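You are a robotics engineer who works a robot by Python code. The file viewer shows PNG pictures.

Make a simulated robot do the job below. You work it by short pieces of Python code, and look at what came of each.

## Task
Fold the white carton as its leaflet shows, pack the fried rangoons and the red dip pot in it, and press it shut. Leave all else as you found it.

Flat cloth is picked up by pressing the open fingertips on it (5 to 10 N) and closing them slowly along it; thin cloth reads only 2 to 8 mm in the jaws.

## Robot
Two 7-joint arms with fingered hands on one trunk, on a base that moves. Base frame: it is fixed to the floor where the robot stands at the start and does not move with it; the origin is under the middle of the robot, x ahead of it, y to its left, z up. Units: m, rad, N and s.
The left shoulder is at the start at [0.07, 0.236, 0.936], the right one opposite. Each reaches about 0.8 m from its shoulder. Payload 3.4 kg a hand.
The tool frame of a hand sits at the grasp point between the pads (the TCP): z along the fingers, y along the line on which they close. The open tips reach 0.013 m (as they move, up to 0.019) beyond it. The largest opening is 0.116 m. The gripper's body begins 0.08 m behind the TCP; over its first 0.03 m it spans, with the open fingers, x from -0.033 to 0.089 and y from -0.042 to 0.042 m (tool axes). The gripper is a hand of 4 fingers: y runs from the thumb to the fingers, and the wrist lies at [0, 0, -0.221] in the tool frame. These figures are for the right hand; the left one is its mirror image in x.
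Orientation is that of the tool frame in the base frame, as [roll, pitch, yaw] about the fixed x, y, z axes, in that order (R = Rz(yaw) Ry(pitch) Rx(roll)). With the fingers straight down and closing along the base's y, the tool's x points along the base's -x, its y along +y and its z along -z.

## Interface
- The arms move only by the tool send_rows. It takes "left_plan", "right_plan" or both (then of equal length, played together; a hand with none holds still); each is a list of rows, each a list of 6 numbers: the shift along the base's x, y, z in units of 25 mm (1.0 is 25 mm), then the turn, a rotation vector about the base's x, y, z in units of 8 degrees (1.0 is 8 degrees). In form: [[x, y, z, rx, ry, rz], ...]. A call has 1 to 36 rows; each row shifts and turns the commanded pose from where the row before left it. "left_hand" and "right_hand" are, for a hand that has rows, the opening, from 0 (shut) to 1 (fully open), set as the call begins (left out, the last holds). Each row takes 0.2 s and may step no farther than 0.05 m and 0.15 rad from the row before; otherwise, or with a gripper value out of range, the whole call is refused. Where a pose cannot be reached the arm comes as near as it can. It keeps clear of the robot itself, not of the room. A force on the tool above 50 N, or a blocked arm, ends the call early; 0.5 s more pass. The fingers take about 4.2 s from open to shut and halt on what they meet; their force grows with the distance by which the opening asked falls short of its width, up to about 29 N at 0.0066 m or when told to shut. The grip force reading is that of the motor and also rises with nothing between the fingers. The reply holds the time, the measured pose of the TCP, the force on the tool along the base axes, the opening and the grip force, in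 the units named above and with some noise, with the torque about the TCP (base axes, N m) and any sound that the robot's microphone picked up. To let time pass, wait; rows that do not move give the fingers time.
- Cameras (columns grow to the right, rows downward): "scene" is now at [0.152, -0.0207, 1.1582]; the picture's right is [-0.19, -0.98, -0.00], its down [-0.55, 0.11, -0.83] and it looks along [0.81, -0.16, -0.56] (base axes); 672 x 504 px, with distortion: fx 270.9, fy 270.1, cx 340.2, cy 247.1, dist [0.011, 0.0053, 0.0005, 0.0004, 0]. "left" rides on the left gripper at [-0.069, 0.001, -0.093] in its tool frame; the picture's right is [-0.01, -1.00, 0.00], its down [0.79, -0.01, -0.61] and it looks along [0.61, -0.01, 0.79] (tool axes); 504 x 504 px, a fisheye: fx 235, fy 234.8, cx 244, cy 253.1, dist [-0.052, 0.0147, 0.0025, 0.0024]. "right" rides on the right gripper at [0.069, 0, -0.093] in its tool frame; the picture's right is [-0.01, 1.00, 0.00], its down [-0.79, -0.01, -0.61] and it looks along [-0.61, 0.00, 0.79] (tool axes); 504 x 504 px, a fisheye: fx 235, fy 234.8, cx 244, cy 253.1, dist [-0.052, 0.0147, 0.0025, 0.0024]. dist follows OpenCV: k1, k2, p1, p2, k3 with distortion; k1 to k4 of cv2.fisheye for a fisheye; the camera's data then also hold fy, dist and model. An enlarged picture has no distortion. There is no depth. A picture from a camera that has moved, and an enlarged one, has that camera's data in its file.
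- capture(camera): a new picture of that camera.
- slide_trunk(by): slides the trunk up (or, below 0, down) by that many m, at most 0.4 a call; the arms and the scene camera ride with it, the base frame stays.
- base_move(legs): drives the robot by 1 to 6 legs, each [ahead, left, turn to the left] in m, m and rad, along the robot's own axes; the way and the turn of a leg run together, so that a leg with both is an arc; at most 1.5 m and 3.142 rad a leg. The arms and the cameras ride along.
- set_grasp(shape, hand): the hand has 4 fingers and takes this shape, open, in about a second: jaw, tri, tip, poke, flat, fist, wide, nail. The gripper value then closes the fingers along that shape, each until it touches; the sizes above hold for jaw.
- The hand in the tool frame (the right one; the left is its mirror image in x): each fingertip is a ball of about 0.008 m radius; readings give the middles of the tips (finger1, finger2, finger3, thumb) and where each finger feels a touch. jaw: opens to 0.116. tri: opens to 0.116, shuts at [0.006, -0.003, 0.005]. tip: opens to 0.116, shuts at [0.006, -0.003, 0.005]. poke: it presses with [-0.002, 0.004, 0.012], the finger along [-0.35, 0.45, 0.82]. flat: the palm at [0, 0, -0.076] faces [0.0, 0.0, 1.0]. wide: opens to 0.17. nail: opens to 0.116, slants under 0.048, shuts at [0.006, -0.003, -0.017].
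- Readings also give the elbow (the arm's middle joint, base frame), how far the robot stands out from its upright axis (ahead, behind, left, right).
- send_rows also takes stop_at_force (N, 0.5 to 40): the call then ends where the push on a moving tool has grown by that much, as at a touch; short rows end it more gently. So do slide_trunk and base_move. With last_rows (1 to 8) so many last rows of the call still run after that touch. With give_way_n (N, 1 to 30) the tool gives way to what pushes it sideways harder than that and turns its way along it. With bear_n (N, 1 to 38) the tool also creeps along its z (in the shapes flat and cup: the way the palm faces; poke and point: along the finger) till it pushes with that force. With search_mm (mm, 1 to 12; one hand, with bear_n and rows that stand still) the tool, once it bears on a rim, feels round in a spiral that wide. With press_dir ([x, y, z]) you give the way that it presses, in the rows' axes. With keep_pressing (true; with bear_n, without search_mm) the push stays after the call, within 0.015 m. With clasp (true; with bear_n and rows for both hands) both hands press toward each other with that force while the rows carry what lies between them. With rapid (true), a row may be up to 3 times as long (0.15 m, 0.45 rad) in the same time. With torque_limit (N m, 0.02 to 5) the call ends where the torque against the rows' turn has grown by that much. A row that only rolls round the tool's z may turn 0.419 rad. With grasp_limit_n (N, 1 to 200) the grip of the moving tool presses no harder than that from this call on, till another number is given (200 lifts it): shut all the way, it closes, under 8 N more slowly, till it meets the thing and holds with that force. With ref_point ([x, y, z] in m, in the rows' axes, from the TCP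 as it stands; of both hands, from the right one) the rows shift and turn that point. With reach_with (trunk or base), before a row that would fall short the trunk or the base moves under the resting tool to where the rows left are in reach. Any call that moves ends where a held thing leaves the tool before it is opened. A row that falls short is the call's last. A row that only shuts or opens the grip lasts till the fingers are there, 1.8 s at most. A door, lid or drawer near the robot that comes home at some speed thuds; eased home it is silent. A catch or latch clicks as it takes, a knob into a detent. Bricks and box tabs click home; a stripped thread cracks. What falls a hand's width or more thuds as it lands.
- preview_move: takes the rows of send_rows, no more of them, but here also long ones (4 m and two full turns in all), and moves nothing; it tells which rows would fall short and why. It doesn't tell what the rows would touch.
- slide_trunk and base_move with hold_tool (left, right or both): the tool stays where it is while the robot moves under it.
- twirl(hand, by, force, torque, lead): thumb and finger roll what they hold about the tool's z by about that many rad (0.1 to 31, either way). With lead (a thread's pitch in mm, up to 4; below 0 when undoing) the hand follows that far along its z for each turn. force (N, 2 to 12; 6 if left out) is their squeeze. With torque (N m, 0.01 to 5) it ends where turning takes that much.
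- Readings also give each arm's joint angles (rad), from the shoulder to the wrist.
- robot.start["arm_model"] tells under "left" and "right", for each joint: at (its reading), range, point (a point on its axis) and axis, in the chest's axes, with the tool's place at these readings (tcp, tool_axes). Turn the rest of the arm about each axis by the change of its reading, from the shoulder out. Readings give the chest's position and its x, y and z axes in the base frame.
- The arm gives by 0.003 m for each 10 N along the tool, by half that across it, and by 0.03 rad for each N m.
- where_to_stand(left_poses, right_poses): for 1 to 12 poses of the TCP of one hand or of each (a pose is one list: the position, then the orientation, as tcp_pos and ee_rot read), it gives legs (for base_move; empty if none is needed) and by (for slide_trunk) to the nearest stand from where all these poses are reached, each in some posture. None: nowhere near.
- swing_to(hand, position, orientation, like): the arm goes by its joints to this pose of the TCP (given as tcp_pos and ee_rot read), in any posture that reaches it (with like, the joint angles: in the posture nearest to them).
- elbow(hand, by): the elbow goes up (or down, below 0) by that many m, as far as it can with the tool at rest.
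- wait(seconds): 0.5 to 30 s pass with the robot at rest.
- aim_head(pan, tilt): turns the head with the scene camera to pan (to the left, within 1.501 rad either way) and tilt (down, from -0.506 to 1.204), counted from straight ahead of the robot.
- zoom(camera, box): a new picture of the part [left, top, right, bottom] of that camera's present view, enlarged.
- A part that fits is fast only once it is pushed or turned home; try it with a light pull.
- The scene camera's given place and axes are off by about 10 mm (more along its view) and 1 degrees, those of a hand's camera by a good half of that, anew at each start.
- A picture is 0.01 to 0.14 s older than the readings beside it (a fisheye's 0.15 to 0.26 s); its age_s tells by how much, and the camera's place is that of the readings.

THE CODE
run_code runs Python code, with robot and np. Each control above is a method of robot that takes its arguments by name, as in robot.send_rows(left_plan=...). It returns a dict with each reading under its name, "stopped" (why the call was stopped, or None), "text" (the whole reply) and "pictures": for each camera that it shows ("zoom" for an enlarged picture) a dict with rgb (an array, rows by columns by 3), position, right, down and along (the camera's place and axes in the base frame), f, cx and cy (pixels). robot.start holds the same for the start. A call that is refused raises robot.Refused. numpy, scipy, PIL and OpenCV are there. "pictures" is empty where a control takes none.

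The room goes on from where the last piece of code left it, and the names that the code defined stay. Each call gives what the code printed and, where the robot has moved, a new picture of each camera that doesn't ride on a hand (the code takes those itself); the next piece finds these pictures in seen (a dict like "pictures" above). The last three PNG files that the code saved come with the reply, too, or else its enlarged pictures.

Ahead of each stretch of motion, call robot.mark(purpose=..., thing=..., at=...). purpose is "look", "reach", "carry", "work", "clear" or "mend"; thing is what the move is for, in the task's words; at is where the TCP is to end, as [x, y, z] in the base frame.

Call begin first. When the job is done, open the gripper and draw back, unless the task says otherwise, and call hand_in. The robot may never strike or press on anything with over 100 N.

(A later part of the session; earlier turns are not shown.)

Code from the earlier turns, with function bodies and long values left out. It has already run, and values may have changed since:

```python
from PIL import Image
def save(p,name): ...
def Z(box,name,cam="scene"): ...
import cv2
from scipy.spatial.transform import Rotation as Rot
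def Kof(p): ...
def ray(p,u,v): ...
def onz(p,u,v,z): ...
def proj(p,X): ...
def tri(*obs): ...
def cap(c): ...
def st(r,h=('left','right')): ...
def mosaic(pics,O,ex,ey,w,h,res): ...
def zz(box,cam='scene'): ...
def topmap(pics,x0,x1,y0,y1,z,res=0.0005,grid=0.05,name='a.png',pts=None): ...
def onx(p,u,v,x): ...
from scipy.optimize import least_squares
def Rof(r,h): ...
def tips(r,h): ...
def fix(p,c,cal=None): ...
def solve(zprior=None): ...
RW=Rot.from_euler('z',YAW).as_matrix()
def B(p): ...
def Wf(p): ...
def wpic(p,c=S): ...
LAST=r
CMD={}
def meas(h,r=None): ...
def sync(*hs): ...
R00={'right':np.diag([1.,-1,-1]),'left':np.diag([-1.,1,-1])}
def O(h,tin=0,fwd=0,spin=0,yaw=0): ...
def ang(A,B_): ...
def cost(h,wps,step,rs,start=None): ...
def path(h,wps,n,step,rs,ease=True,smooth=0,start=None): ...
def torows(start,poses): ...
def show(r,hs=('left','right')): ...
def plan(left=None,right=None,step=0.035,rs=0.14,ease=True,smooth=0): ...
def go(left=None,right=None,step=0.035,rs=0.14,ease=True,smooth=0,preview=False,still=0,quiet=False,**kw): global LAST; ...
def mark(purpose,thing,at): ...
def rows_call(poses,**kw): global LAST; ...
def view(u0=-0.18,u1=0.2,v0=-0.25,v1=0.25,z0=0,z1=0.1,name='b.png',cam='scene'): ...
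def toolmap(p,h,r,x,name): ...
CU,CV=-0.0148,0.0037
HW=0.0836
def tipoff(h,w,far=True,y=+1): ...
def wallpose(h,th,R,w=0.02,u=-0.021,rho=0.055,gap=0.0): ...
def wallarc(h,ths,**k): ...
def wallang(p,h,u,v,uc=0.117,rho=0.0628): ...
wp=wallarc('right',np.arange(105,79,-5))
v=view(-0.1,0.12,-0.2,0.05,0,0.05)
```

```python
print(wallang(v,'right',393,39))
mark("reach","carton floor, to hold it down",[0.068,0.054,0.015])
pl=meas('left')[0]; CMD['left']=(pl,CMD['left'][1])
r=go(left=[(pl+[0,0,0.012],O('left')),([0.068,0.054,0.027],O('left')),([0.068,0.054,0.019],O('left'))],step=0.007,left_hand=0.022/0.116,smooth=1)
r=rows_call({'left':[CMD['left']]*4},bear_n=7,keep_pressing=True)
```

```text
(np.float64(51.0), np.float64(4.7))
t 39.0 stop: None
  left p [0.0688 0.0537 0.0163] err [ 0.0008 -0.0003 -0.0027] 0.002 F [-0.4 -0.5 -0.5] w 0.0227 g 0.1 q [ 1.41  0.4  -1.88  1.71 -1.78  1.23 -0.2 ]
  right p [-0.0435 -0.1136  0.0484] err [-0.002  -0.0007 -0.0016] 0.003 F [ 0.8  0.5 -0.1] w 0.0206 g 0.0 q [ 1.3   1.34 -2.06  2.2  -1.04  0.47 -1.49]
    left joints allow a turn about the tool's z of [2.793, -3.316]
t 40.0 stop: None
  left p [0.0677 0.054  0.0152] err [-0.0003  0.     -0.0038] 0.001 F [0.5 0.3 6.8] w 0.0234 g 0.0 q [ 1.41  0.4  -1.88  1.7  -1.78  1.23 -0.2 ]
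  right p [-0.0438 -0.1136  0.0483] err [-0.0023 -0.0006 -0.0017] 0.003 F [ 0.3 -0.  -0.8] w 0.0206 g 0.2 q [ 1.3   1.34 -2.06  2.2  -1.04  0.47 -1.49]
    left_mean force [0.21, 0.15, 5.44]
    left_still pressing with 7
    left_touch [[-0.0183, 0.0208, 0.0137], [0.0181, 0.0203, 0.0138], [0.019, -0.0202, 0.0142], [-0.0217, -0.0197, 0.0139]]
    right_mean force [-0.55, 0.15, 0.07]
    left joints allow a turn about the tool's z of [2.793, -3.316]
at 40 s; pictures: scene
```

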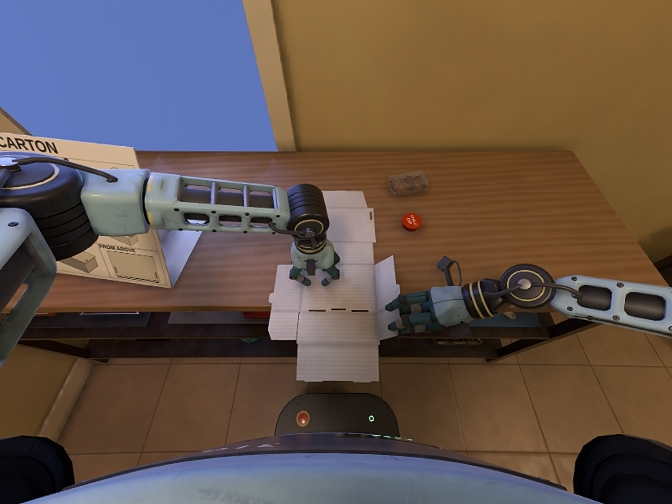

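```python
wp=wallarc('right',np.arange(55,153,4))
mark("work","right side wall of the carton",wp[-1][0])
r=go(right=wp,step=0.005,stop_at_force=5)
print(Wf(tips(r,'right')))
save(cap('right'),'a.png'); v=view(-0.1,0.12,-0.2,0.05,0,0.05)
```

```text
t 44.6 stop: stopped in row 21 (right hand): the force on the tool changed by as much as was asked; the commanded pose now lies on the row's line, as far along as the tool got
  left p [0.0677 0.0541 0.0156] err [0.     0.0001 0.0004] 0.005 F [-0.4  0.8  7.5] w 0.0207 g 0.1 q [ 1.41  0.4  -1.88  1.71 -1.78  1.22 -0.2 ]
  right p [-0.042  -0.0321  0.0519] err [-0.0005 -0.0051  0.0069] 0.008 F [-0.3 -1.3  0.5] w 0.0196 g 0.1 q [ 1.5   0.82 -2.06  2.3  -1.99  0.78 -0.08]
    left_still pressing with 7
    left_touch [None, None, [0.0192, -0.0199, 0.0143], [-0.0163, -0.0202, 0.0142]]
    right_touch [[0.0214, 0.0173, 0.0141], None, None, None]
    right joints allow a turn about the tool's z of [3.316, -3.316]
    stopped in row 21 (right hand) the force on the tool changed by as much as was asked; the commanded pose now lies on the row's line, as far along as the tool got
[[-0.0219 -0.0442  0.0405]
 [-0.0592 -0.0468  0.0386]
 [-0.0625 -0.015   0.0546]
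 [-0.0254 -0.0122  0.0558]]
at 45 s; pictures: scene, a.png, b.png
```

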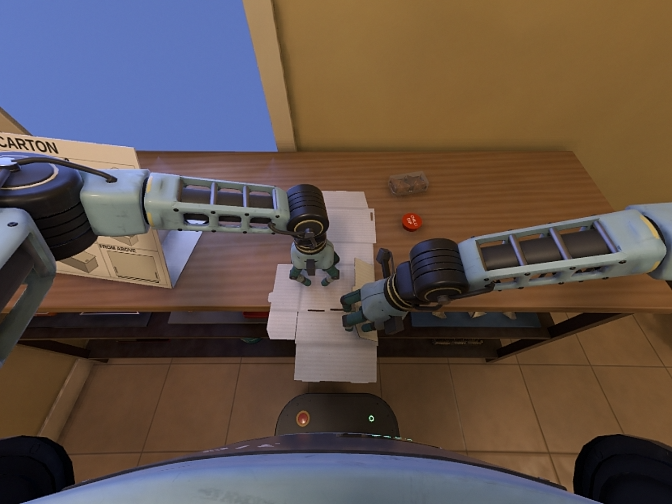

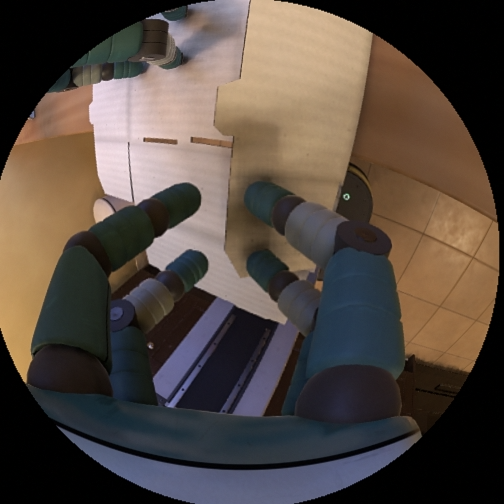

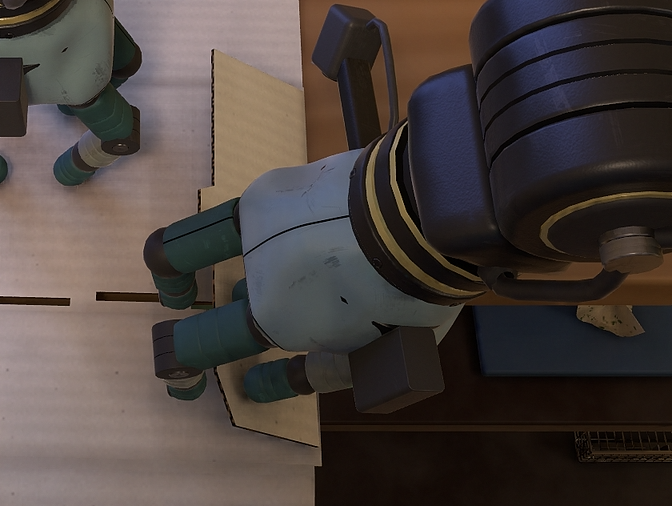

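```python
EU=0.002; FH=0.064; SP=0.0685; FL=0.1312; BU=0.119; LU=0.1836; TU=0.2952; TE=0.3584; WH=0.1464
# panel: parent, hinge point, axis
PAN={'wR':('floor',[0,-HW],[-1,0,0]),'wL':('floor',[0,HW],[1,0,0]),'eR':('wR',[EU,0],[0,1,0]),'eL':('wL',[EU,0],[0,1,0]),
'front':('floor',[0,0],[0,1,0]),'spine':('front',[-FH,0],[0,1,0]),'flap':('spine',[-SP,0],[0,1,0]),
'back':('floor',[BU,0],[0,-1,0]),'lid':('back',[LU,0],[0,-1,0]),'tuck':('lid',[TU,0],[0,-1,0])}
wl=[(EU,HW),(EU,WH),(0.021,WH),(0.025,0.1548),(0.042,0.1548),(0.046,WH),(0.117,WH),(0.117,HW)]; el=[(EU,HW+.002),(EU,WH),(-0.038,WH),(-0.0576,0.1364),(-0.0576,HW+.002)]
def sym(l): return l+[(a,-b) for a,b in l[::-1]]
OUT={'floor':sym([(0,HW),(BU,HW)]),'wL':wl,'wR':[(a,-b) for a,b in wl],'eL':el,'eR':[(a,-b) for a,b in el],'front':sym([(0,.0846),(-FH,.0846)]),'spine':sym([(-FH,.0815),(-SP,.0815)]),
'flap':sym([(-SP,.0815),(-FL,.0785)]),'back':sym([(BU,HW),(LU,HW)]),'lid':sym([(LU-.001,.0916),(TU,.0916)]),'tuck':sym([(TU,.076),(TE,.064)])}
C=dict(u=CU,v=CV,yaw=0.,z=0.,pitch=0.,**{k:0. for k in PAN})
def ptf(pan,c=None):
    c=c or C
    if pan=='floor': return Rot.from_euler('yz',[-c['pitch'],c['yaw']],degrees=True).as_matrix(),np.array([c['u'],c['v'],0.001+c['z']])
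    par,hp,ax=PAN[pan]; R,t=ptf(par,c); Q=Rot.from_rotvec(np.radians(c[pan])*np.array(ax,float)).as_matrix(); hp=np.array(hp+[0.])
    return R@Q,t+R@(hp-Q@hp)
def cpt(pan,a,b,n=0,c=None):
    R,t=ptf(pan,c); return t+R@np.array([a,b,n])
def cfit(ob,free):
    sc=np.array([0.001 if k in('u','v','z') else 1 for k in free])
    def res(x):
        c=dict(C); c.update(zip(free,x*sc)); return np.concatenate([proj(p,cpt(pan,a,b,0.0008,c))[0]-[u,v_] for p,pan,a,b,u,v_ in ob])
    s=least_squares(res,np.array([C[k] for k in free])/sc); C.update(zip(free,[float(x) for x in s.x*sc]))
    print({k:round(C[k],4) for k in free},'res',np.round(s.fun,1))
def overlay(p,name,scale=1.5):
    im=cv2.resize(np.asarray(p['rgb']).astype(np.uint8),None,fx=scale,fy=scale,interpolation=cv2.INTER_CUBIC)
    for pan,o in OUT.items():
        X=np.array([cpt(pan,a,b,0.0008) for a,b in o]); X=np.vstack([np.linspace(a,b,6) for a,b in zip(X,np.roll(X,-1,0))])
        cv2.polylines(im,[np.round(((proj(p,X)+0.5)*scale-0.5)*16).astype(np.int32)],True,(0,255,0),1,cv2.LINE_AA,4)
    Image.fromarray(im).save(name)
C['wR']=130
cfit([(v,'wR',0.117,-WH,213,49),(v,'front',-FH,-.0846,321,466),(v,'floor',0.0098,0.016,96,292),(v,'floor',0.0066,0.028,70,298),(v,'wR',0.117,-HW,303,88),(v,'eR',-0.0576,-0.1364,232,425),(v,'wR',0.042,-0.1548,199,189)],['u','v','yaw','wR','eR'])
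overlay(v,'a.png')
```

```text
{'u': -0.0166, 'v': 0.0066, 'yaw': -1.7209, 'wR': 138.613, 'eR': -0.9523} res [-0.2  0.3  0.7 -2.4  0.2 -1.  -0.2 -1.  -1.   4.6  0.1  0.6  0.3 -0.1]
at 45 s; pictures: a.png
```

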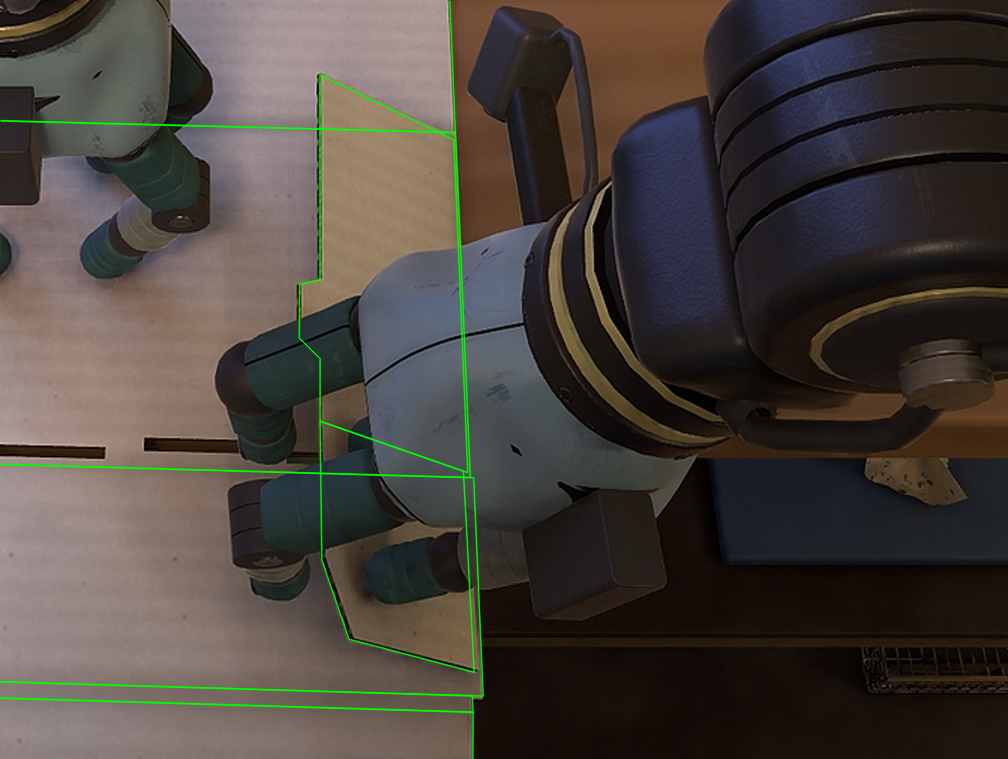

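```python
def Cw(p):
    R,t=ptf('floor'); return t+R@np.array(p,float)
def Cr(R): return Rot.from_euler('z',C['yaw'],degrees=True).as_matrix()@R
def wallpose(h,th,R,w=0.02,u=-0.006,rho=0.055,gap=0.0):
    s=1 if h=='right' else -1; t=np.radians(th); R=Cr(R)
    e=np.array([0,-s*np.cos(t),np.sin(t)]); n=np.array([0,s*np.sin(t),np.cos(t)])
    c=Cw(np.array([u,-s*HW,0.0])+rho*e-(0.009+gap)*n)
    return c-R@tipoff(h,w),R
wp=wallarc('right',np.arange(132,73,-4))
mark("work","right side wall of the carton",wp[-1][0])
r=go(right=wp,step=0.008)
save(cap('right'),'a.png'); v=view(-0.1,0.12,-0.2,0.05,0,0.05)
```

```text
t 47.0 stop: None
  left p [0.0685 0.0543 0.0155] err [0.0008 0.0002 0.0003] 0.005 F [-1.4 -0.6  8.3] w 0.02 g 0.0 q [ 1.41  0.4  -1.88  1.71 -1.78  1.22 -0.2 ]
  right p [-0.0464 -0.0915  0.0638] err [-0.0004 -0.0024  0.0005] 0.007 F [ 0.3 -0.  -0.1] w 0.0194 g 0.1 q [ 1.45  1.29 -2.14  2.32 -1.48  0.44 -0.94]
    left_still pressing with 7
    left_touch [None, None, [0.0197, -0.0207, 0.0136], [-0.0175, -0.02, 0.0138]]
    right joints allow a turn about the tool's z of [4.014, -2.094]
at 47 s; pictures: scene, a.png, b.png
```

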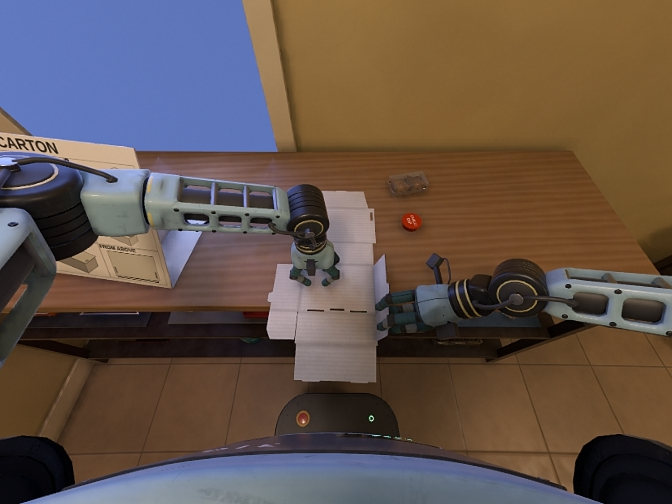

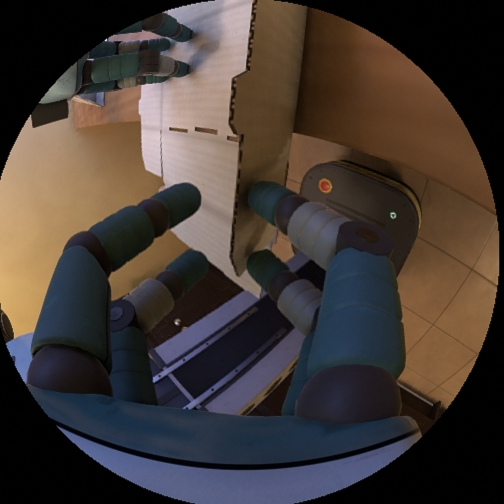

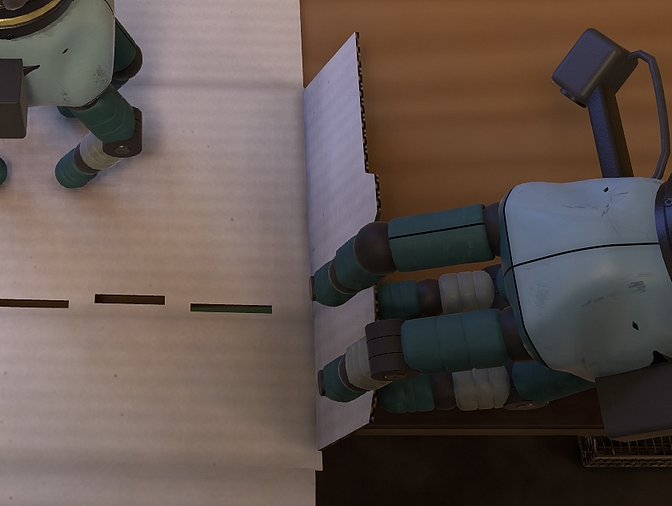

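```python
C['wR']=75
cfit([(v,'wR',0.117,-WH,356,32),(v,'front',-FH,-.0846,322,470),(v,'floor',0.0098,0.016,95,295),(v,'floor',0.0066,0.028,69,301),(v,'floor',0.0066,-0.0645,272,306)],['u','v','yaw','wR'])
r=go(right=wallarc('right',[70,65,60]),step=0.006)
save(cap('right'),'a.png'); v=view(-0.1,0.12,-0.2,0.05,0,0.05)
```

```text
{'u': -0.0173, 'v': 0.0065, 'yaw': -1.8008, 'wR': 73.4103} res [-0.2  1.1  0.7 -0.8  0.2 -0.3 -0.4 -0.3 -0.4  0.6]
t 48.4 stop: None
  left p [0.0687 0.0544 0.015 ] err [ 0.0009  0.0004 -0.0002] 0.004 F [ 0.6 -0.6  7.2] w 0.0239 g 0.0 q [ 1.41  0.4  -1.88  1.7  -1.78  1.23 -0.2 ]
  right p [-0.0481 -0.1048  0.0553] err [-0.0008 -0.0019 -0.001 ] 0.005 F [ 0.1 -0.7  0.6] w 0.0194 g 0.1 q [ 1.33  1.35 -2.09  2.25 -1.13  0.42 -1.37]
    left_still pressing with 7
    left_touch [[-0.0202, 0.0209, 0.0142], [0.018, 0.0201, 0.0137], [0.0185, -0.0217, 0.014], None]
    right joints allow a turn about the tool's z of [4.538, -1.571]
at 48 s; pictures: scene, a.png, b.png
```

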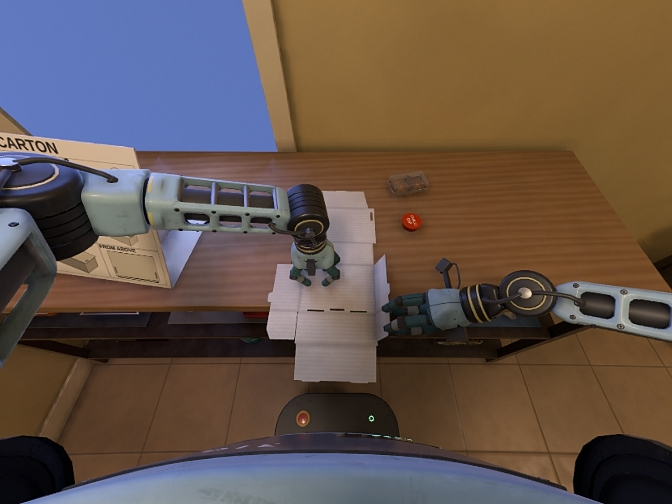

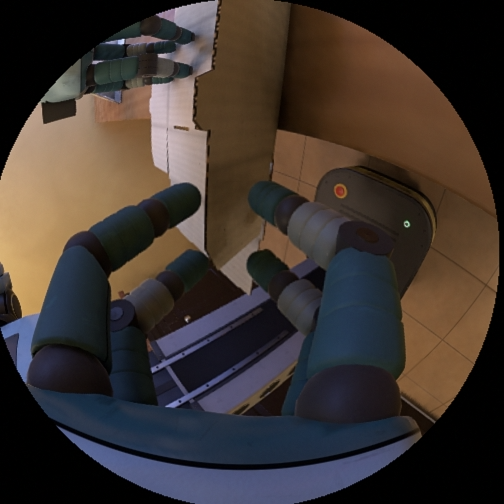

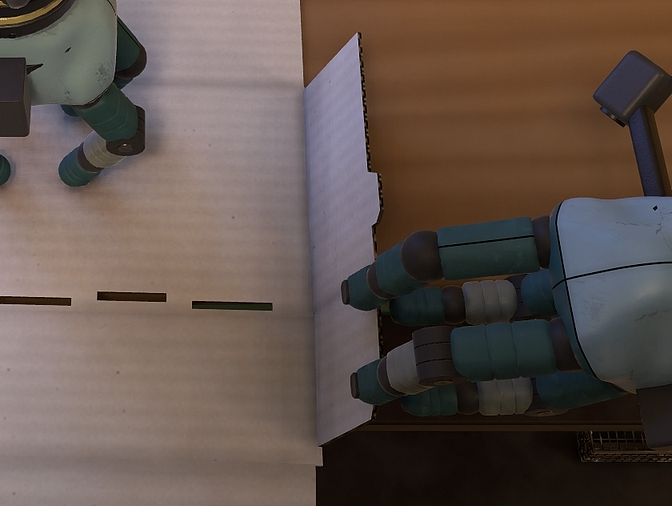

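```python
cfit([(v,'wR',0.117,-WH,358,32),(v,'front',-FH,-.0846,322,466),(v,'floor',0.0098,0.016,97,292),(v,'floor',0.0066,0.028,71,298),(v,'floor',0.0066,-0.0645,272,303)],['u','v','yaw','wR'])
def handpts(h,w):
    m=1 if h=='right' else -1; P=[]
    ty=w/2+0.0075; py=np.interp(w,[0,0.07,0.116],[0.034,0.052,0.056]); pz=np.interp(w,[0,0.07,0.116],[-0.034,-0.04,-0.041])
    for x in (0.019,-0.019):
        for s in (1,-1):
            a=np.array([m*x,s*ty,0.005,0.008]);b=np.array([m*x,s*py,pz,0.0108]);c=np.array([m*x,s*0.027,-0.079,0.0125])
            P+=list(np.linspace(a,b,16))+list(np.linspace(b,c,7)[1:])
    for x in (-0.021,0,0.021):
        for y in (-0.03,-0.01,0.01,0.03):
            for z in (-0.09,-0.11,-0.125): P.append([x,y,z,0.013])
    for z in (-0.15,-0.175,-0.2): P.append([0,0,z,0.034])
    P+=[[0,0,-0.221,0.055],[m*0.072,0,-0.098,0.018],[m*0.05,0,-0.108,0.008],[-m*0.04,0,-0.11,0.012],[-m*0.04,0,-0.125,0.012]]
    return np.array(P)
def hp(h,pose,w):
    P=handpts(h,w); return pose[0]+P[:,:3]@pose[1].T,P[:,3]
def polyd(Q,poly):
    poly=np.array(poly); a=poly; b=np.roll(poly,-1,0); ab=b-a
    t=np.clip(((Q[:,None]-a)*ab).sum(2)/(ab**2).sum(1),0,1); d=np.linalg.norm(Q[:,None]-a-t[...,None]*ab,axis=2).min(1)
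    with np.errstate(all='ignore'):
        cr=((a[:,1]>Q[:,1:2])!=(b[:,1]>Q[:,1:2]))&(Q[:,0:1]<a[:,0]+(Q[:,1:2]-a[:,1])*ab[:,0]/ab[:,1])
    return np.where(cr.sum(1)%2==1,0,d)
def pand(X,rad,pan,c=None):
    R,t=ptf(pan,c); Q=(X-t)@R; return np.hypot(polyd(Q[:,:2],OUT[pan]),Q[:,2])-0.001-rad
def clear(h,pose,w,c=None,other=None,lim=0.008):
    X,rad=hp(h,pose,w); out={}
    for pan in OUT:
        d=pand(X,rad,pan,c); out[pan]=(d.min(),int(d.argmin()))
    d=np.hypot(np.maximum(-0.002-X[:,0],0),np.maximum(np.maximum(X[:,2],-0.04-X[:,2]),0))-rad; out['table']=(d.min(),int(d.argmin()))
    if other:
        Y,r2=hp('left' if h=='right' else 'right',*other); d=(np.linalg.norm(X[:,None]-Y,axis=2)-r2).min(1)-rad; out['hand']=(d.min(),int(d.argmin()))
    return {k:(round(float(a)*1000,1),b) for k,(a,b) in out.items() if a<(lim if k!='hand' else 0.025)}
Rh=Cr(O('right',fwd=-35,spin=-90))
off=np.array([0,0.0075,0.005]); off[1]*=np.sign(-(Rh@[0,1,0])[2])
ph=Cw([0.102,-0.02,0.009])-Rh@off; print(ph)
pr=CMD['right'][0]
Rw=[(pr+[0,-0.006,0.035],CMD['right'][1]),([0.03,-0.085,0.125],Cr(O('right',tin=20,fwd=-15,spin=-50))),(ph+[0,-0.005,0.085],Rh),(ph+[0,0,0.012],Rh)]
Rl=O('left',tin=50,spin=5)
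pa=wallpose('left',0,Rl,rho=0.086,gap=0.004,u=-0.009); pb=wallpose('left',0,Rl,rho=0.054,gap=0.004,u=-0.009)
Lw=[(CMD['left'][0]+[0,0.005,0.03],O('left')),(pa[0]+[0,0,0.04],pa[1]),pa]
PP,n=plan(Lw,Rw,step=0.025,smooth=1)
for a,b in zip(PP['left'],PP['right']): print(clear('left',a,0.02,other=(b,0.01)),clear('right',b,0.02))
print(pb[0]+pb[1]@tipoff('left',0.02),clear('left',pb,0.02))
go(Lw,Rw,step=0.025,smooth=1,preview=True)
```

```text
{'u': -0.0172, 'v': 0.0068, 'yaw': -1.8211, 'wR': 72.3187} res [-0.2  1.3  0.4 -1.2  0.2 -0.2 -0.2 -0.2 -0.1  0.7]
[ 0.0808 -0.0164  0.0184]
{'floor': (7.2, 0)} {}
{} {}
{} {}
{} {}
{} {}
{} {}
{} {}
{} {}
{} {}
{} {}
{} {}
{} {}
{} {}
{} {}
{} {}
{} {}
{} {}
{} {}
{} {}
{'table': (5.6, 15)} {}
{'eL': (4.9, 66), 'table': (4.8, 15)} {'floor': (6.3, 22)}
[-0.0218  0.1446 -0.012 ] {'wL': (5.1, 4), 'eL': (0.7, 4), 'table': (5.8, 15)}
21 rows: every row is in reach
left fingertips at the last pose, as now bent (base frame): [[0.447, -0.098, 0.806], [0.409, -0.099, 0.803], [0.408, -0.125, 0.832], [0.446, -0.123, 0.835]]
right fingertips at the last pose, as now bent (base frame): [[0.551, -0.304, 0.856], [0.549, -0.266, 0.855], [0.578, -0.264, 0.835], [0.58, -0.302, 0.836]]
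at 48 s; pictures: scene
```

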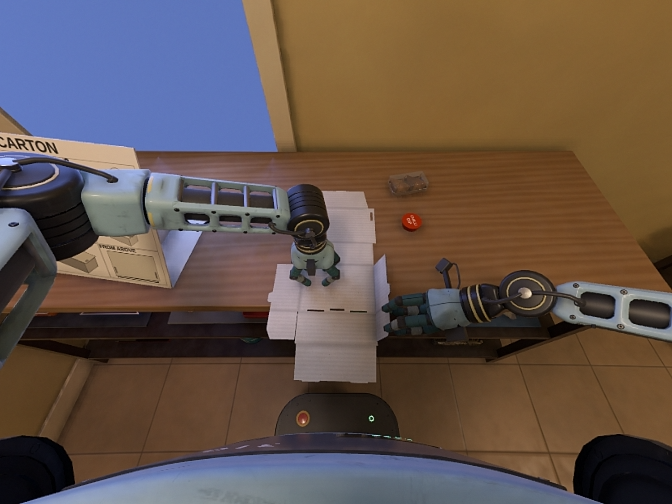

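```python
mark("reach","left side wall of the carton",pb[0])
r=go(Lw,Rw,step=0.025,smooth=1,right_hand=0.0,left_hand=0.021/0.116)
mark("work","carton floor, to hold it down",ph)
r=go(right=[(ph+[0,0,0.002],Rh)],step=0.005,still=5,bear_n=11,press_dir=[0,0,-1],keep_pressing=True)
print(Wf(tips(r,'right')))
save(cap('left'),'a.png'); v=view(-0.15,0.12,-0.15,0.2,0,0.05); overlay(v,'b.png')
```

```text
t 54.2 stop: None
  left p [-0.0415  0.1707  0.0025] err [ 0.      0.0001 -0.0012] 0.005 F [ 0.   0.4 -0.3] w 0.0212 g 0.0 q [ 0.98  1.33 -1.82  2.02 -0.9   0.54 -1.78]
  right p [ 0.0811 -0.017   0.0279] err [ 0.0002 -0.0006 -0.0025] 0.002 F [-0.8 -0.2  0.9] w 0.0013 g 3.3 q [ 1.42 -0.02 -2.08  0.79 -0.88  1.55  0.71]
    left joints allow a turn about the tool's z of [1.222, -5.061]
    right joints allow a turn about the tool's z of [2.443, -3.665]
t 55.9 stop: None
  left p [-0.0416  0.1706  0.0025] err [-0.0001 -0.     -0.0012] 0.005 F [0.4 1.  0.3] w 0.0212 g 0.0 q [ 0.98  1.33 -1.82  2.02 -0.9   0.54 -1.78]
  right p [ 0.0799 -0.0168  0.0118] err [-0.001  -0.0004 -0.0086] 0.002 F [ 2.5 -1.1  8.3] w 0.0011 g 28.6 q [ 1.37 -0.05 -2.09  0.71 -0.89  1.55  0.67]
    left_mean force [-0.25, 0.04, -0.04]
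    right_mean force [2.92, -0.34, 7.92]
    right_still pressing with 11
    right joints allow a turn about the tool's z of [2.443, -3.665]
[[ 0.0719 -0.0353  0.012 ]
 [ 0.0722  0.0026  0.013 ]
 [ 0.0805  0.0024  0.0085]
 [ 0.0799 -0.0361  0.0096]]
at 56 s; pictures: scene, a.png, b.png
```

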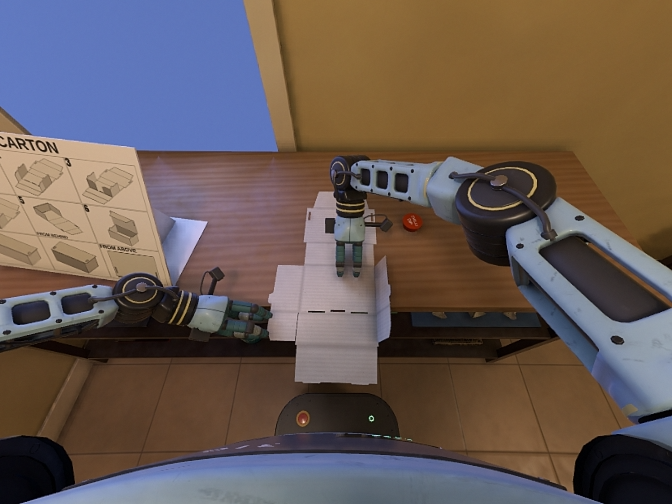

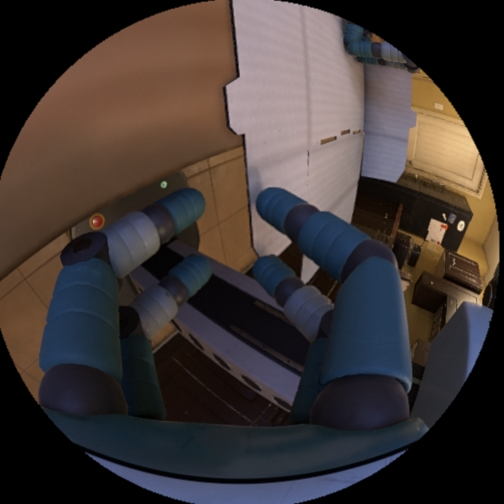

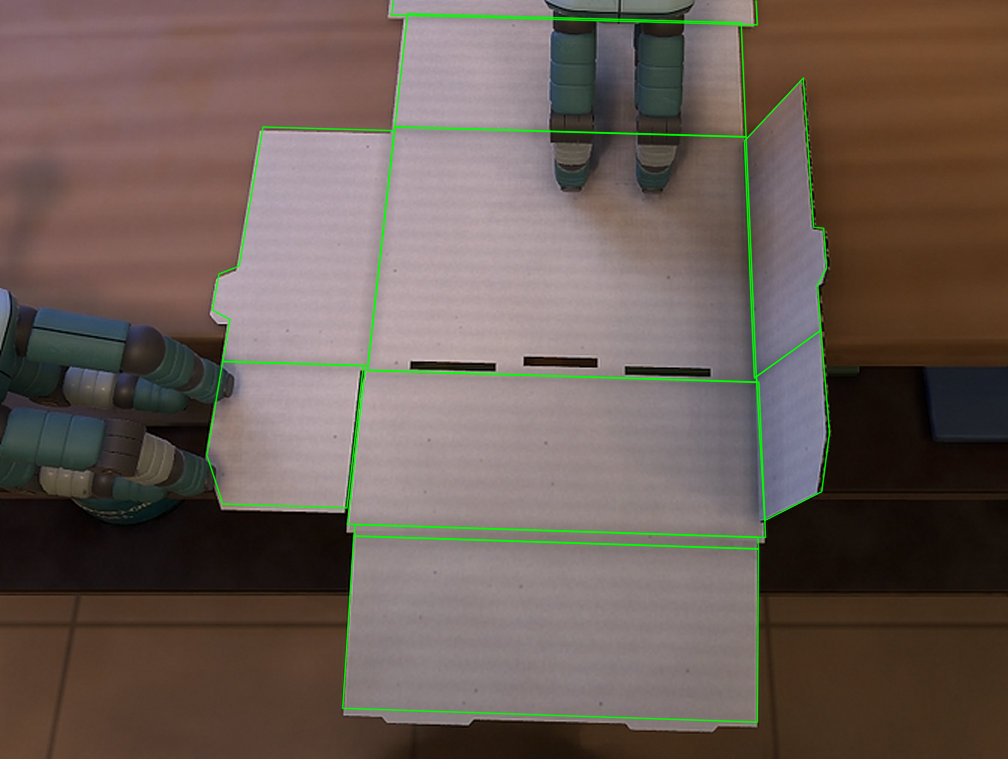

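```python
k=1/1.5
cfit([(v,'wL',0.117,WH,263*k,130*k),(v,'flap',-FL,.0785,344*k,714*k),(v,'flap',-FL,-.0785,757*k,726*k),(v,'floor',0.0098,0.016,524*k,356*k),(v,'wR',0.117,-WH,803*k,79*k)],['u','v','yaw','wR'])
pb=wallpose('left',0,Rl,rho=0.054,gap=0.004,u=-0.008)
wp=[pb]+wallarc('left',np.arange(0,141,5),u=-0.008)
mark("work","left side wall of the carton",wp[-1][0])
r=go(wp,step=0.008,still=2)
save(cap('left'),'a.png'); v=view(-0.15,0.12,-0.15,0.2,0,0.05); C['wL']=138; overlay(v,'b.png')
```

```text
{'u': -0.0189, 'v': 0.0065, 'yaw': -1.7044, 'wR': 72.3308} res [-0.9 -0.1 -0.8 -0.7  0.9 -0.   0.8  0.1 -0.1  0.8]
t 61.0 stop: None
  left p [-0.0451  0.047   0.0507] err [ 0.0012  0.0019 -0.0014] 0.006 F [0.  1.3 2.6] w 0.0213 g 0.0 q [ 1.39  0.81 -1.94  2.29 -2.01  0.85 -0.12]
  right p [ 0.0819 -0.017   0.0116] err [ 0.002  -0.0002 -0.0002] 0.003 F [ 2.9 -0.2 11.6] w 0.0 g 28.9 q [ 1.37 -0.06 -2.09  0.7  -0.9   1.55  0.67]
    left_mean force [0.12, 1.05, 0.77]
    left_touch [[-0.0215, 0.0191, 0.013], None, None, None]
    right_mean force [2.25, -0.74, 10.37]
    right_still pressing with 11
    left joints allow a turn about the tool's z of [3.316, -3.316]
at 61 s; pictures: scene, a.png, b.png
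```

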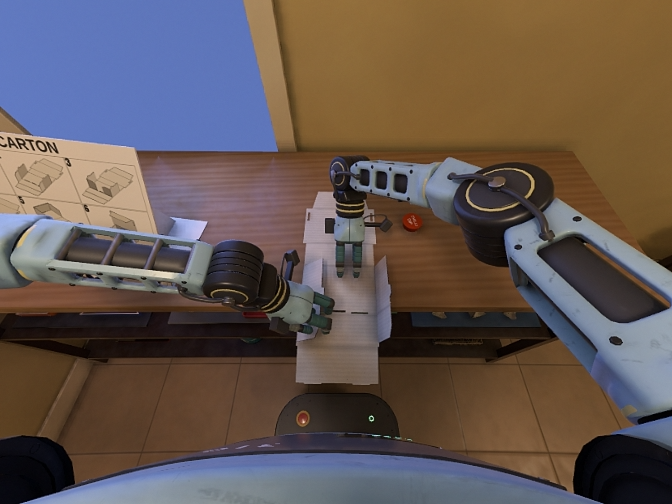

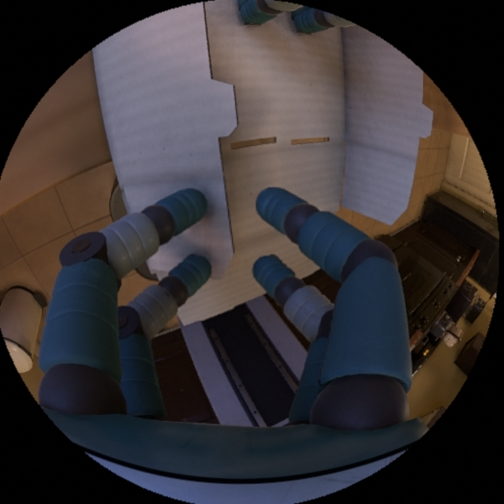

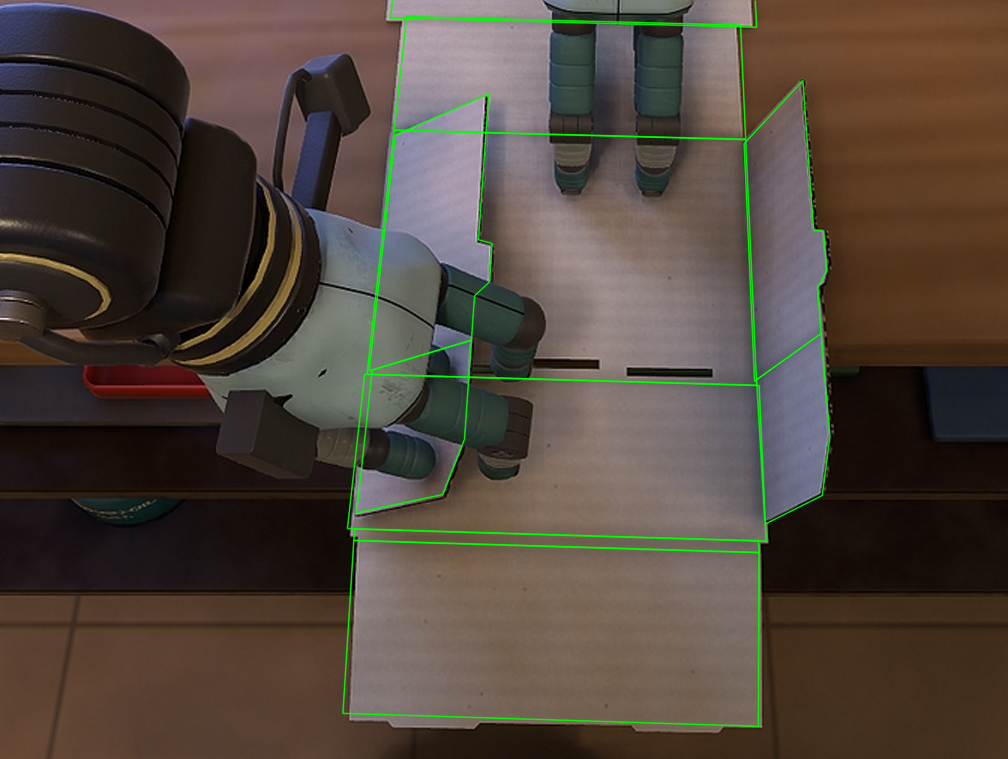

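```python
cfit([(v,'wL',0.117,WH,487*k,95*k),(v,'flap',-FL,.0785,350*k,719*k),(v,'flap',-FL,-.0785,762*k,727*k),(v,'floor',0.0066,-0.0645,712*k,369*k),(v,'wR',0.117,-WH,802*k,80*k),(v,'lid',LU-.001,-.0916,755*k,26*k)],['u','v','yaw','wR','wL'])
wp=wallarc('left',np.arange(142,149,2),u=-0.008)
r=go(wp,step=0.002,ease=False,stop_at_force=3.5)
v=view(-0.15,0.12,-0.15,0.2,0,0.05); overlay(v,'b.png')
```

```text
{'u': -0.02, 'v': 0.0055, 'yaw': -1.1302, 'wR': 72.2316, 'wL': 137.5976} res [-0.2  0.3 -1.5 -0.5  1.3 -0.3  0.8  0.2 -0.   0.  -0.4  0.4]
t 62.5 stop: stopped in row 4 (left hand): the force on the tool changed by as much as was asked; the commanded pose now lies on the row's line, as far along as the tool got
  left p [-0.0469  0.0455  0.0517] err [0.0009 0.0069 0.0046] 0.008 F [1.2 2.6 2.8] w 0.0213 g 0.1 q [ 1.38  0.8  -1.94  2.3  -2.03  0.86 -0.09]
  right p [ 0.0816 -0.0169  0.0115] err [ 0.0017 -0.0002 -0.0003] 0.003 F [ 1.8 -0.6 10.5] w 0.0 g 29.4 q [ 1.37 -0.06 -2.09  0.7  -0.9   1.55  0.67]
    left_touch [[-0.0182, 0.0204, 0.0139], None, None, None]
    right_still pressing with 11
    left joints allow a turn about the tool's z of [3.491, -3.316]
    stopped in row 4 (left hand) the force on the tool changed by as much as was asked; the commanded pose now lies on the row's line, as far along as the tool got
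at 62 s; pictures: scene, b.png
```

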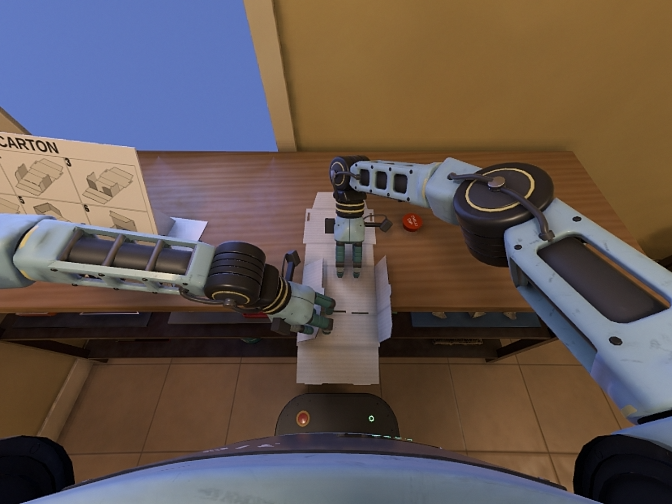

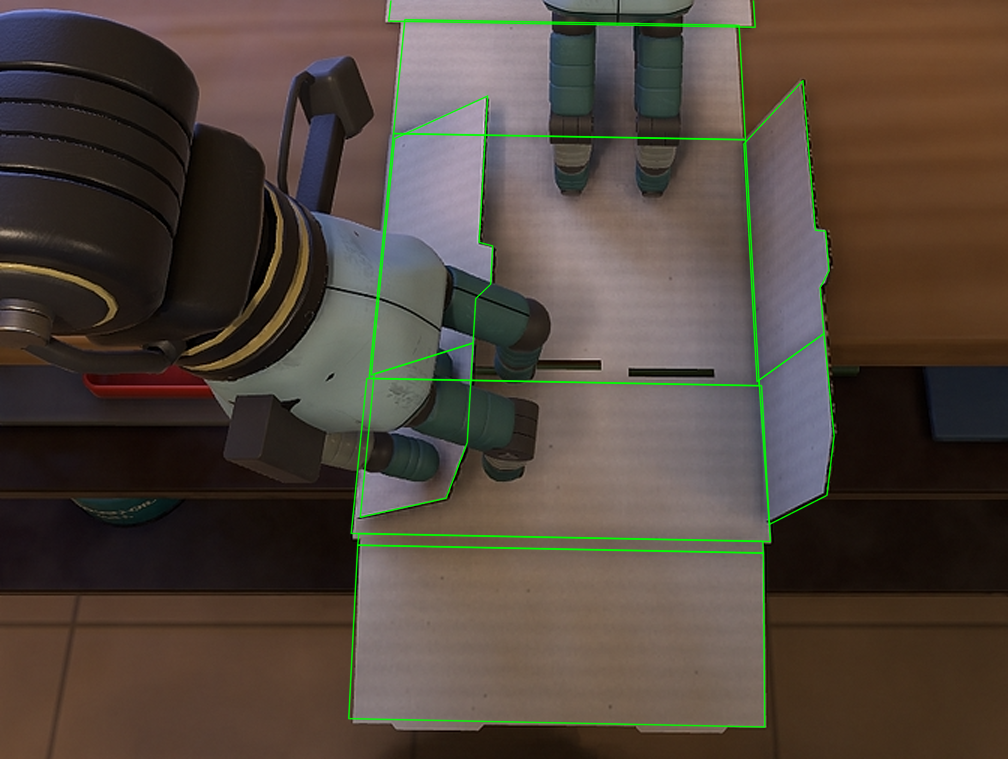

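```python
print('right elbow',Wf(LAST['right_elbow']),'left elbow',Wf(LAST['left_elbow']))
def OH(head,tilt,roll=0):
    """left hand: fingers point toward heading `head` (0 ahead, -90 right), tilted from the vertical; camera on its left"""
    return Cr(O('left',tin=tilt,spin=roll,yaw=-(head+90)))
def earpose(side,th,ph_,R,campair,rho=0.046,hgt=0.031,gap=0.0):
    c=dict(C); c['w'+side]=th; c['e'+side]=ph_; s=1 if side=='L' else -1
    ball=cpt('e'+side,EU-rho,s*(HW+hgt),-0.009-gap,c)
    return (ball-R@np.array([-0.019 if campair else 0.019,-0.0075,0.005]),R),c
def thof(f): return np.interp(f,[0,25,70,110,140],[72,85,85,76,68])
hold=(meas('right'),0.0)
EL=[]
for f in list(range(0,141,10)):
    pose,c=earpose('L',thof(f),f,OH(np.interp(f,[0,140],[-80,20]),45),True); EL.append(pose)
    print(f,pose[0],clear('left',pose,0,c,hold))
C['wL']=72
pre,_=earpose('L',72,0,OH(-85,47),True,gap=0.012)
back=wallarc('left',np.arange(130,69,-10),u=-0.008)
out=(back[-1][0]+[0,0.035,0.012],back[-1][1])
Lw=back+[out,pre]
PP,n=plan(Lw,step=0.012)
for a in PP['left'][5:]: print(a[0],clear('left',a,0.02))
go(Lw+EL,step=0.01,preview=True)
```

```text
right elbow [-0.0147 -0.1853  0.3287] left elbow [-0.0689  0.4271  0.3471]
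0 [-0.0821  0.1139  0.0259] {'eL': (-5.3, 31)}
10 [-0.0837  0.101   0.0293] {'eL': (-2.6, 31)}
20 [-0.0836  0.0875  0.0309] {'eL': (-0.0, 22)}
30 [-0.0818  0.0756  0.0314] {'eL': (-0.0, 22)}
40 [-0.0782  0.0655  0.0321] {'eL': (0.0, 22)}
50 [-0.073   0.0561  0.0327] {'eL': (-0.0, 22)}
60 [-0.0665  0.0478  0.0332] {'eL': (-0.0, 22)}
70 [-0.0586  0.0406  0.0336] {'eL': (-0.0, 22)}
80 [-0.0498  0.0362  0.0355] {'eL': (-0.0, 22)}
90 [-0.0401  0.0334  0.0374] {'eL': (-0.0, 22)}
100 [-0.0299  0.0323  0.0391] {'eL': (0.0, 22)}
110 [-0.0195  0.0329  0.0405] {'eL': (0.0, 22)}
120 [-0.0091  0.0356  0.0416] {'eL': (0.0, 22)}
130 [0.001  0.0398 0.0421] {'eL': (0.0, 22)}
140 [0.0105 0.0455 0.0416] {'eL': (0.0, 22)}
[-0.0466  0.1027  0.063 ] {'wL': (2.3, 0), 'eL': (-3.8, 0)}
[-0.0465  0.1133  0.0629] {'eL': (5.8, 0)}
[-0.0465  0.1239  0.0665] {'eL': (7.3, 22)}
[-0.0465  0.1345  0.0702] {}
[-0.0477  0.1424  0.0713] {}
[-0.0538  0.1396  0.0623] {}
[-0.0599  0.1368  0.0533] {'eL': (3.0, 22)}
[-0.066   0.134   0.0444] {'eL': (1.7, 23)}
[-0.0721  0.1312  0.0354] {'eL': (1.9, 26)}
[-0.0782  0.1284  0.0264] {'eL': (2.1, 29)}
[-0.0813  0.127   0.0219] {'eL': (2.2, 30)}
35 rows: left hand would fall short: row 25, 26, 27, 28, 29, 30, 31, 32, 33, 34, 35 (row 25: the arm would meet the robot's body; short by 0.004 m and 0.035 rad; another posture of the arm reaches the last pose; with reach_with the robot looks for a place from which the rows are in reach)
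left fingertips at the last pose, as now bent (base frame): [[0.475, -0.215, 0.843], [0.491, -0.25, 0.843], [0.515, -0.239, 0.869], [0.499, -0.204, 0.87]]
at 62 s; pictures: scene
```

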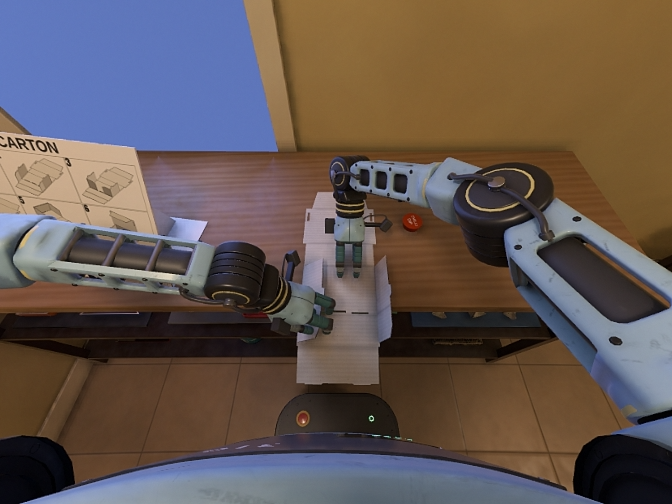

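```python
def OT(gam,tau=0,eta=0,h='left'):
    e=np.radians(eta); ax=np.array([np.sin(e),-np.cos(e),0])
    return Cr((Rot.from_rotvec(np.radians(tau)*ax)*Rot.from_euler('z',gam,degrees=True)).as_matrix()@R00[h])
def touch(h,pan,a,b,c,R,ref,w=0,gap=0.0,side=-1):
    """hand pose with its point ref over panel point (a,b), just touching from the outer side"""
    lo,hi=0.0,0.06
    for _ in range(14):
        m=(lo+hi)/2; pose=(cpt(pan,a,b,side*m,c)-R@np.array(ref),R)
        if pand(*hp(h,pose,w),pan,c).min()>gap: hi=m
        else: lo=m
    return pose
def earpose(side,th,f,R,rho=0.047,hgt=0.03,gap=0.0):
    c=dict(C); c['w'+side]=th; c['e'+side]=f; s=1 if side=='L' else -1
    return touch('left','e'+side,EU-rho,s*(HW+hgt),c,R,[-0.019,0,0.005],gap=gap),c
I=np.interp
EL=[]
for f in list(range(0,141,10)):
    pose,c=earpose('L',thof(f),f,OT(I(f,[0,70,140],[0,5,30]),I(f,[0,70,140],[48,20,20]),I(f,[0,40,90,140],[-90,-70,-10,40])),hgt=I(f,[0,60],[0.028,0.033])); EL.append(pose)
    print(f,pose[0],clear('left',pose,0,c,hold))
pre,_=earpose('L',72,0,OT(0,48,-90),gap=0.008,hgt=0.03)
out=(back[-1][0]+[-0.004,0.042,0.008],back[-1][1])
Lw=back+[out,pre]
go(Lw+EL,step=0.01,preview=True)
C2=dict(C); C['eL']=72
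ER=[]
for f in list(range(0,141,10)):
    pose,c=earpose('R',thof(f),f,OT(I(f,[0,140],[75,-25]),I(f,[0,70,140],[5,15,18]),I(f,[0,140],[60,-45])),hgt=0.033); ER.append(pose)
    print(f,pose[0],clear('left',pose,0,c,hold))
preR,_=earpose('R',72,0,OT(75,5,60),gap=0.008,hgt=0.033)
via=[EL[12],EL[10],EL[8],(Cw([-0.07,0.0,0.045]),OT(25,10,0)),(Cw([-0.06,-0.06,0.09]),OT(55,5,0)),(preR[0]+[0,0.005,0.06],preR[1]),preR]
go(Lw+EL+via+ER,step=0.02,preview=True)
```

```text
0 [-0.0817  0.121   0.025 ] {'eL': (-0.0, 31)}
10 [-0.0846  0.1089  0.0296] {'eL': (-0.0, 30)}
20 [-0.0854  0.0958  0.0325] {'eL': (-0.0, 30)}
30 [-0.0846  0.0848  0.0338] {'eL': (-0.0, 29)}
40 [-0.0825  0.0759  0.0351] {'eL': (-0.0, 29)}
50 [-0.0781  0.0668  0.0355] {'eL': (0.0, 28)}
60 [-0.072   0.0586  0.0365] {'eL': (-0.0, 28)}
70 [-0.0643  0.0519  0.037 ] {'eL': (0.0, 26)}
80 [-0.0558  0.0475  0.0384] {'eL': (-0.0, 22)}
90 [-0.0468  0.0449  0.04  ] {'eL': (0.0, 22)}
100 [-0.0374  0.0441  0.0415] {'eL': (-0.0, 22)}
110 [-0.0282  0.045   0.0427] {'eL': (0.0, 0)}
120 [-0.0202  0.0473  0.0439] {'eL': (-0.0, 0)}
130 [-0.0124  0.0509  0.0445] {'eL': (0.0, 0)}
140 [-0.005   0.0555  0.0444] {'eL': (-0.0, 0)}
33 rows: every row is in reach
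left fingertips at the last pose, as now bent (base frame): [[0.48, -0.194, 0.866], [0.451, -0.214, 0.853], [0.472, -0.245, 0.851], [0.502, -0.225, 0.864]]
0 [-0.0726 -0.1216  0.0307] {'eR': (-0.0, 6)}
10 [-0.0763 -0.1074  0.0349] {'eR': (-0.0, 5)}
20 [-0.0777 -0.0931  0.0368] {'eR': (-0.0, 4)}
30 [-0.0773 -0.081   0.0371] {'eR': (-0.0, 3)}
40 [-0.0752 -0.0711  0.0374] {'eR': (0.0, 2)}
50 [-0.0718 -0.0622  0.0376] {'eR': (0.0, 0)}
60 [-0.0674 -0.0544  0.0376] {'eR': (-0.0, 22)}
70 [-0.062  -0.0475  0.0376] {'eR': (0.0, 22)}
80 [-0.0557 -0.0432  0.0394] {'eR': (-0.0, 22)}
90 [-0.0485 -0.04    0.0412] {'eR': (0.0, 22)}
100 [-0.0408 -0.0383  0.0429] {'eR': (0.0, 22)}
110 [-0.0326 -0.0379  0.0442] {'eR': (0.0, 22)}
120 [-0.0242 -0.0393  0.0454] {'eR': (-0.0, 22)}
130 [-0.016  -0.042   0.0458] {'eR': (-0.0, 22)}
140 [-0.008  -0.046   0.0454] {'eR': (0.0, 22)}
49 rows: left hand would fall short: row 17 (row 17: the arm would meet the other arm; short by 0.021 m and 0.087 rad; another posture of the arm reaches the last pose; with reach_with the robot looks for a place from which the rows are in reach)
left fingertips at the last pose, as now bent (base frame): [[0.507, -0.312, 0.863], [0.473, -0.3, 0.851], [0.459, -0.334, 0.855], [0.494, -0.346, 0.866]]
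at 62 s; pictures: scene
```

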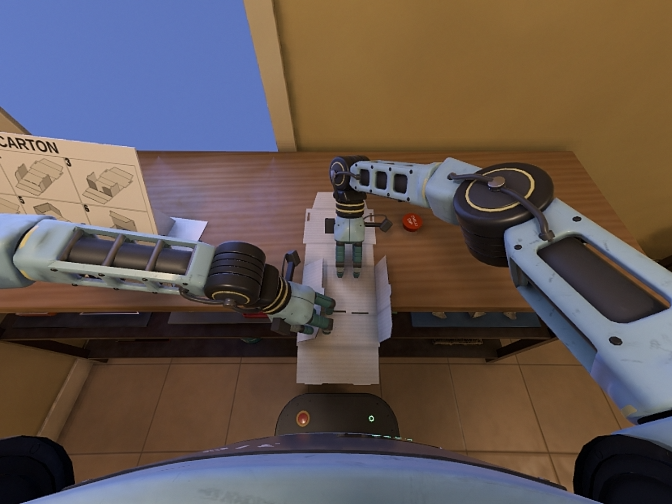

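```python
mark("clear","left side wall of the carton",out[0])
r=go(back+[out],step=0.013,quiet=True,smooth=1)
vw=view(-0.15,0.12,-0.15,0.2,0,0.05); C['eL']=0; overlay(vw,'c.png')
mark("work","left ear of the carton",EL[-1][0])
PP,n=plan([pre],step=0.015); P2=path('left',EL,19,0.009,0.12,start=pre)
r=rows_call({'left':PP['left']+P2},left_hand=0.0)
save(cap('left'),'a.png'); v=view(-0.15,0.12,-0.15,0.2,0,0.05); C['eL']=138; C['wL']=68; overlay(v,'b.png')
Image.fromarray(np.hstack([cap('left')['rgb'],cap('right')['rgb']])).save('a.png')
```

```text
t 71.4 stop: None
  left p [-0.0038  0.0552  0.0429] err [ 0.0011 -0.0003 -0.0015] 0.003 F [-0.  -0.4 -0.6] w 0.002 g 0.1 q [ 1.16  0.33 -1.72  2.05 -2.28  1.77  0.68]
  right p [ 0.0818 -0.0171  0.0112] err [ 0.0019 -0.0003 -0.0006] 0.002 F [ 1.5  1.2 10.6] w 0.0 g 28.7 q [ 1.37 -0.06 -2.09  0.7  -0.89  1.56  0.67]
    left_touch [[-0.0221, 0.0111, 0.0138], None, None, None]
    right_still pressing with 11
    left joints allow a turn about the tool's z of [4.014, -2.618]
at 72 s; pictures: scene, c.png, b.png, a.png
```

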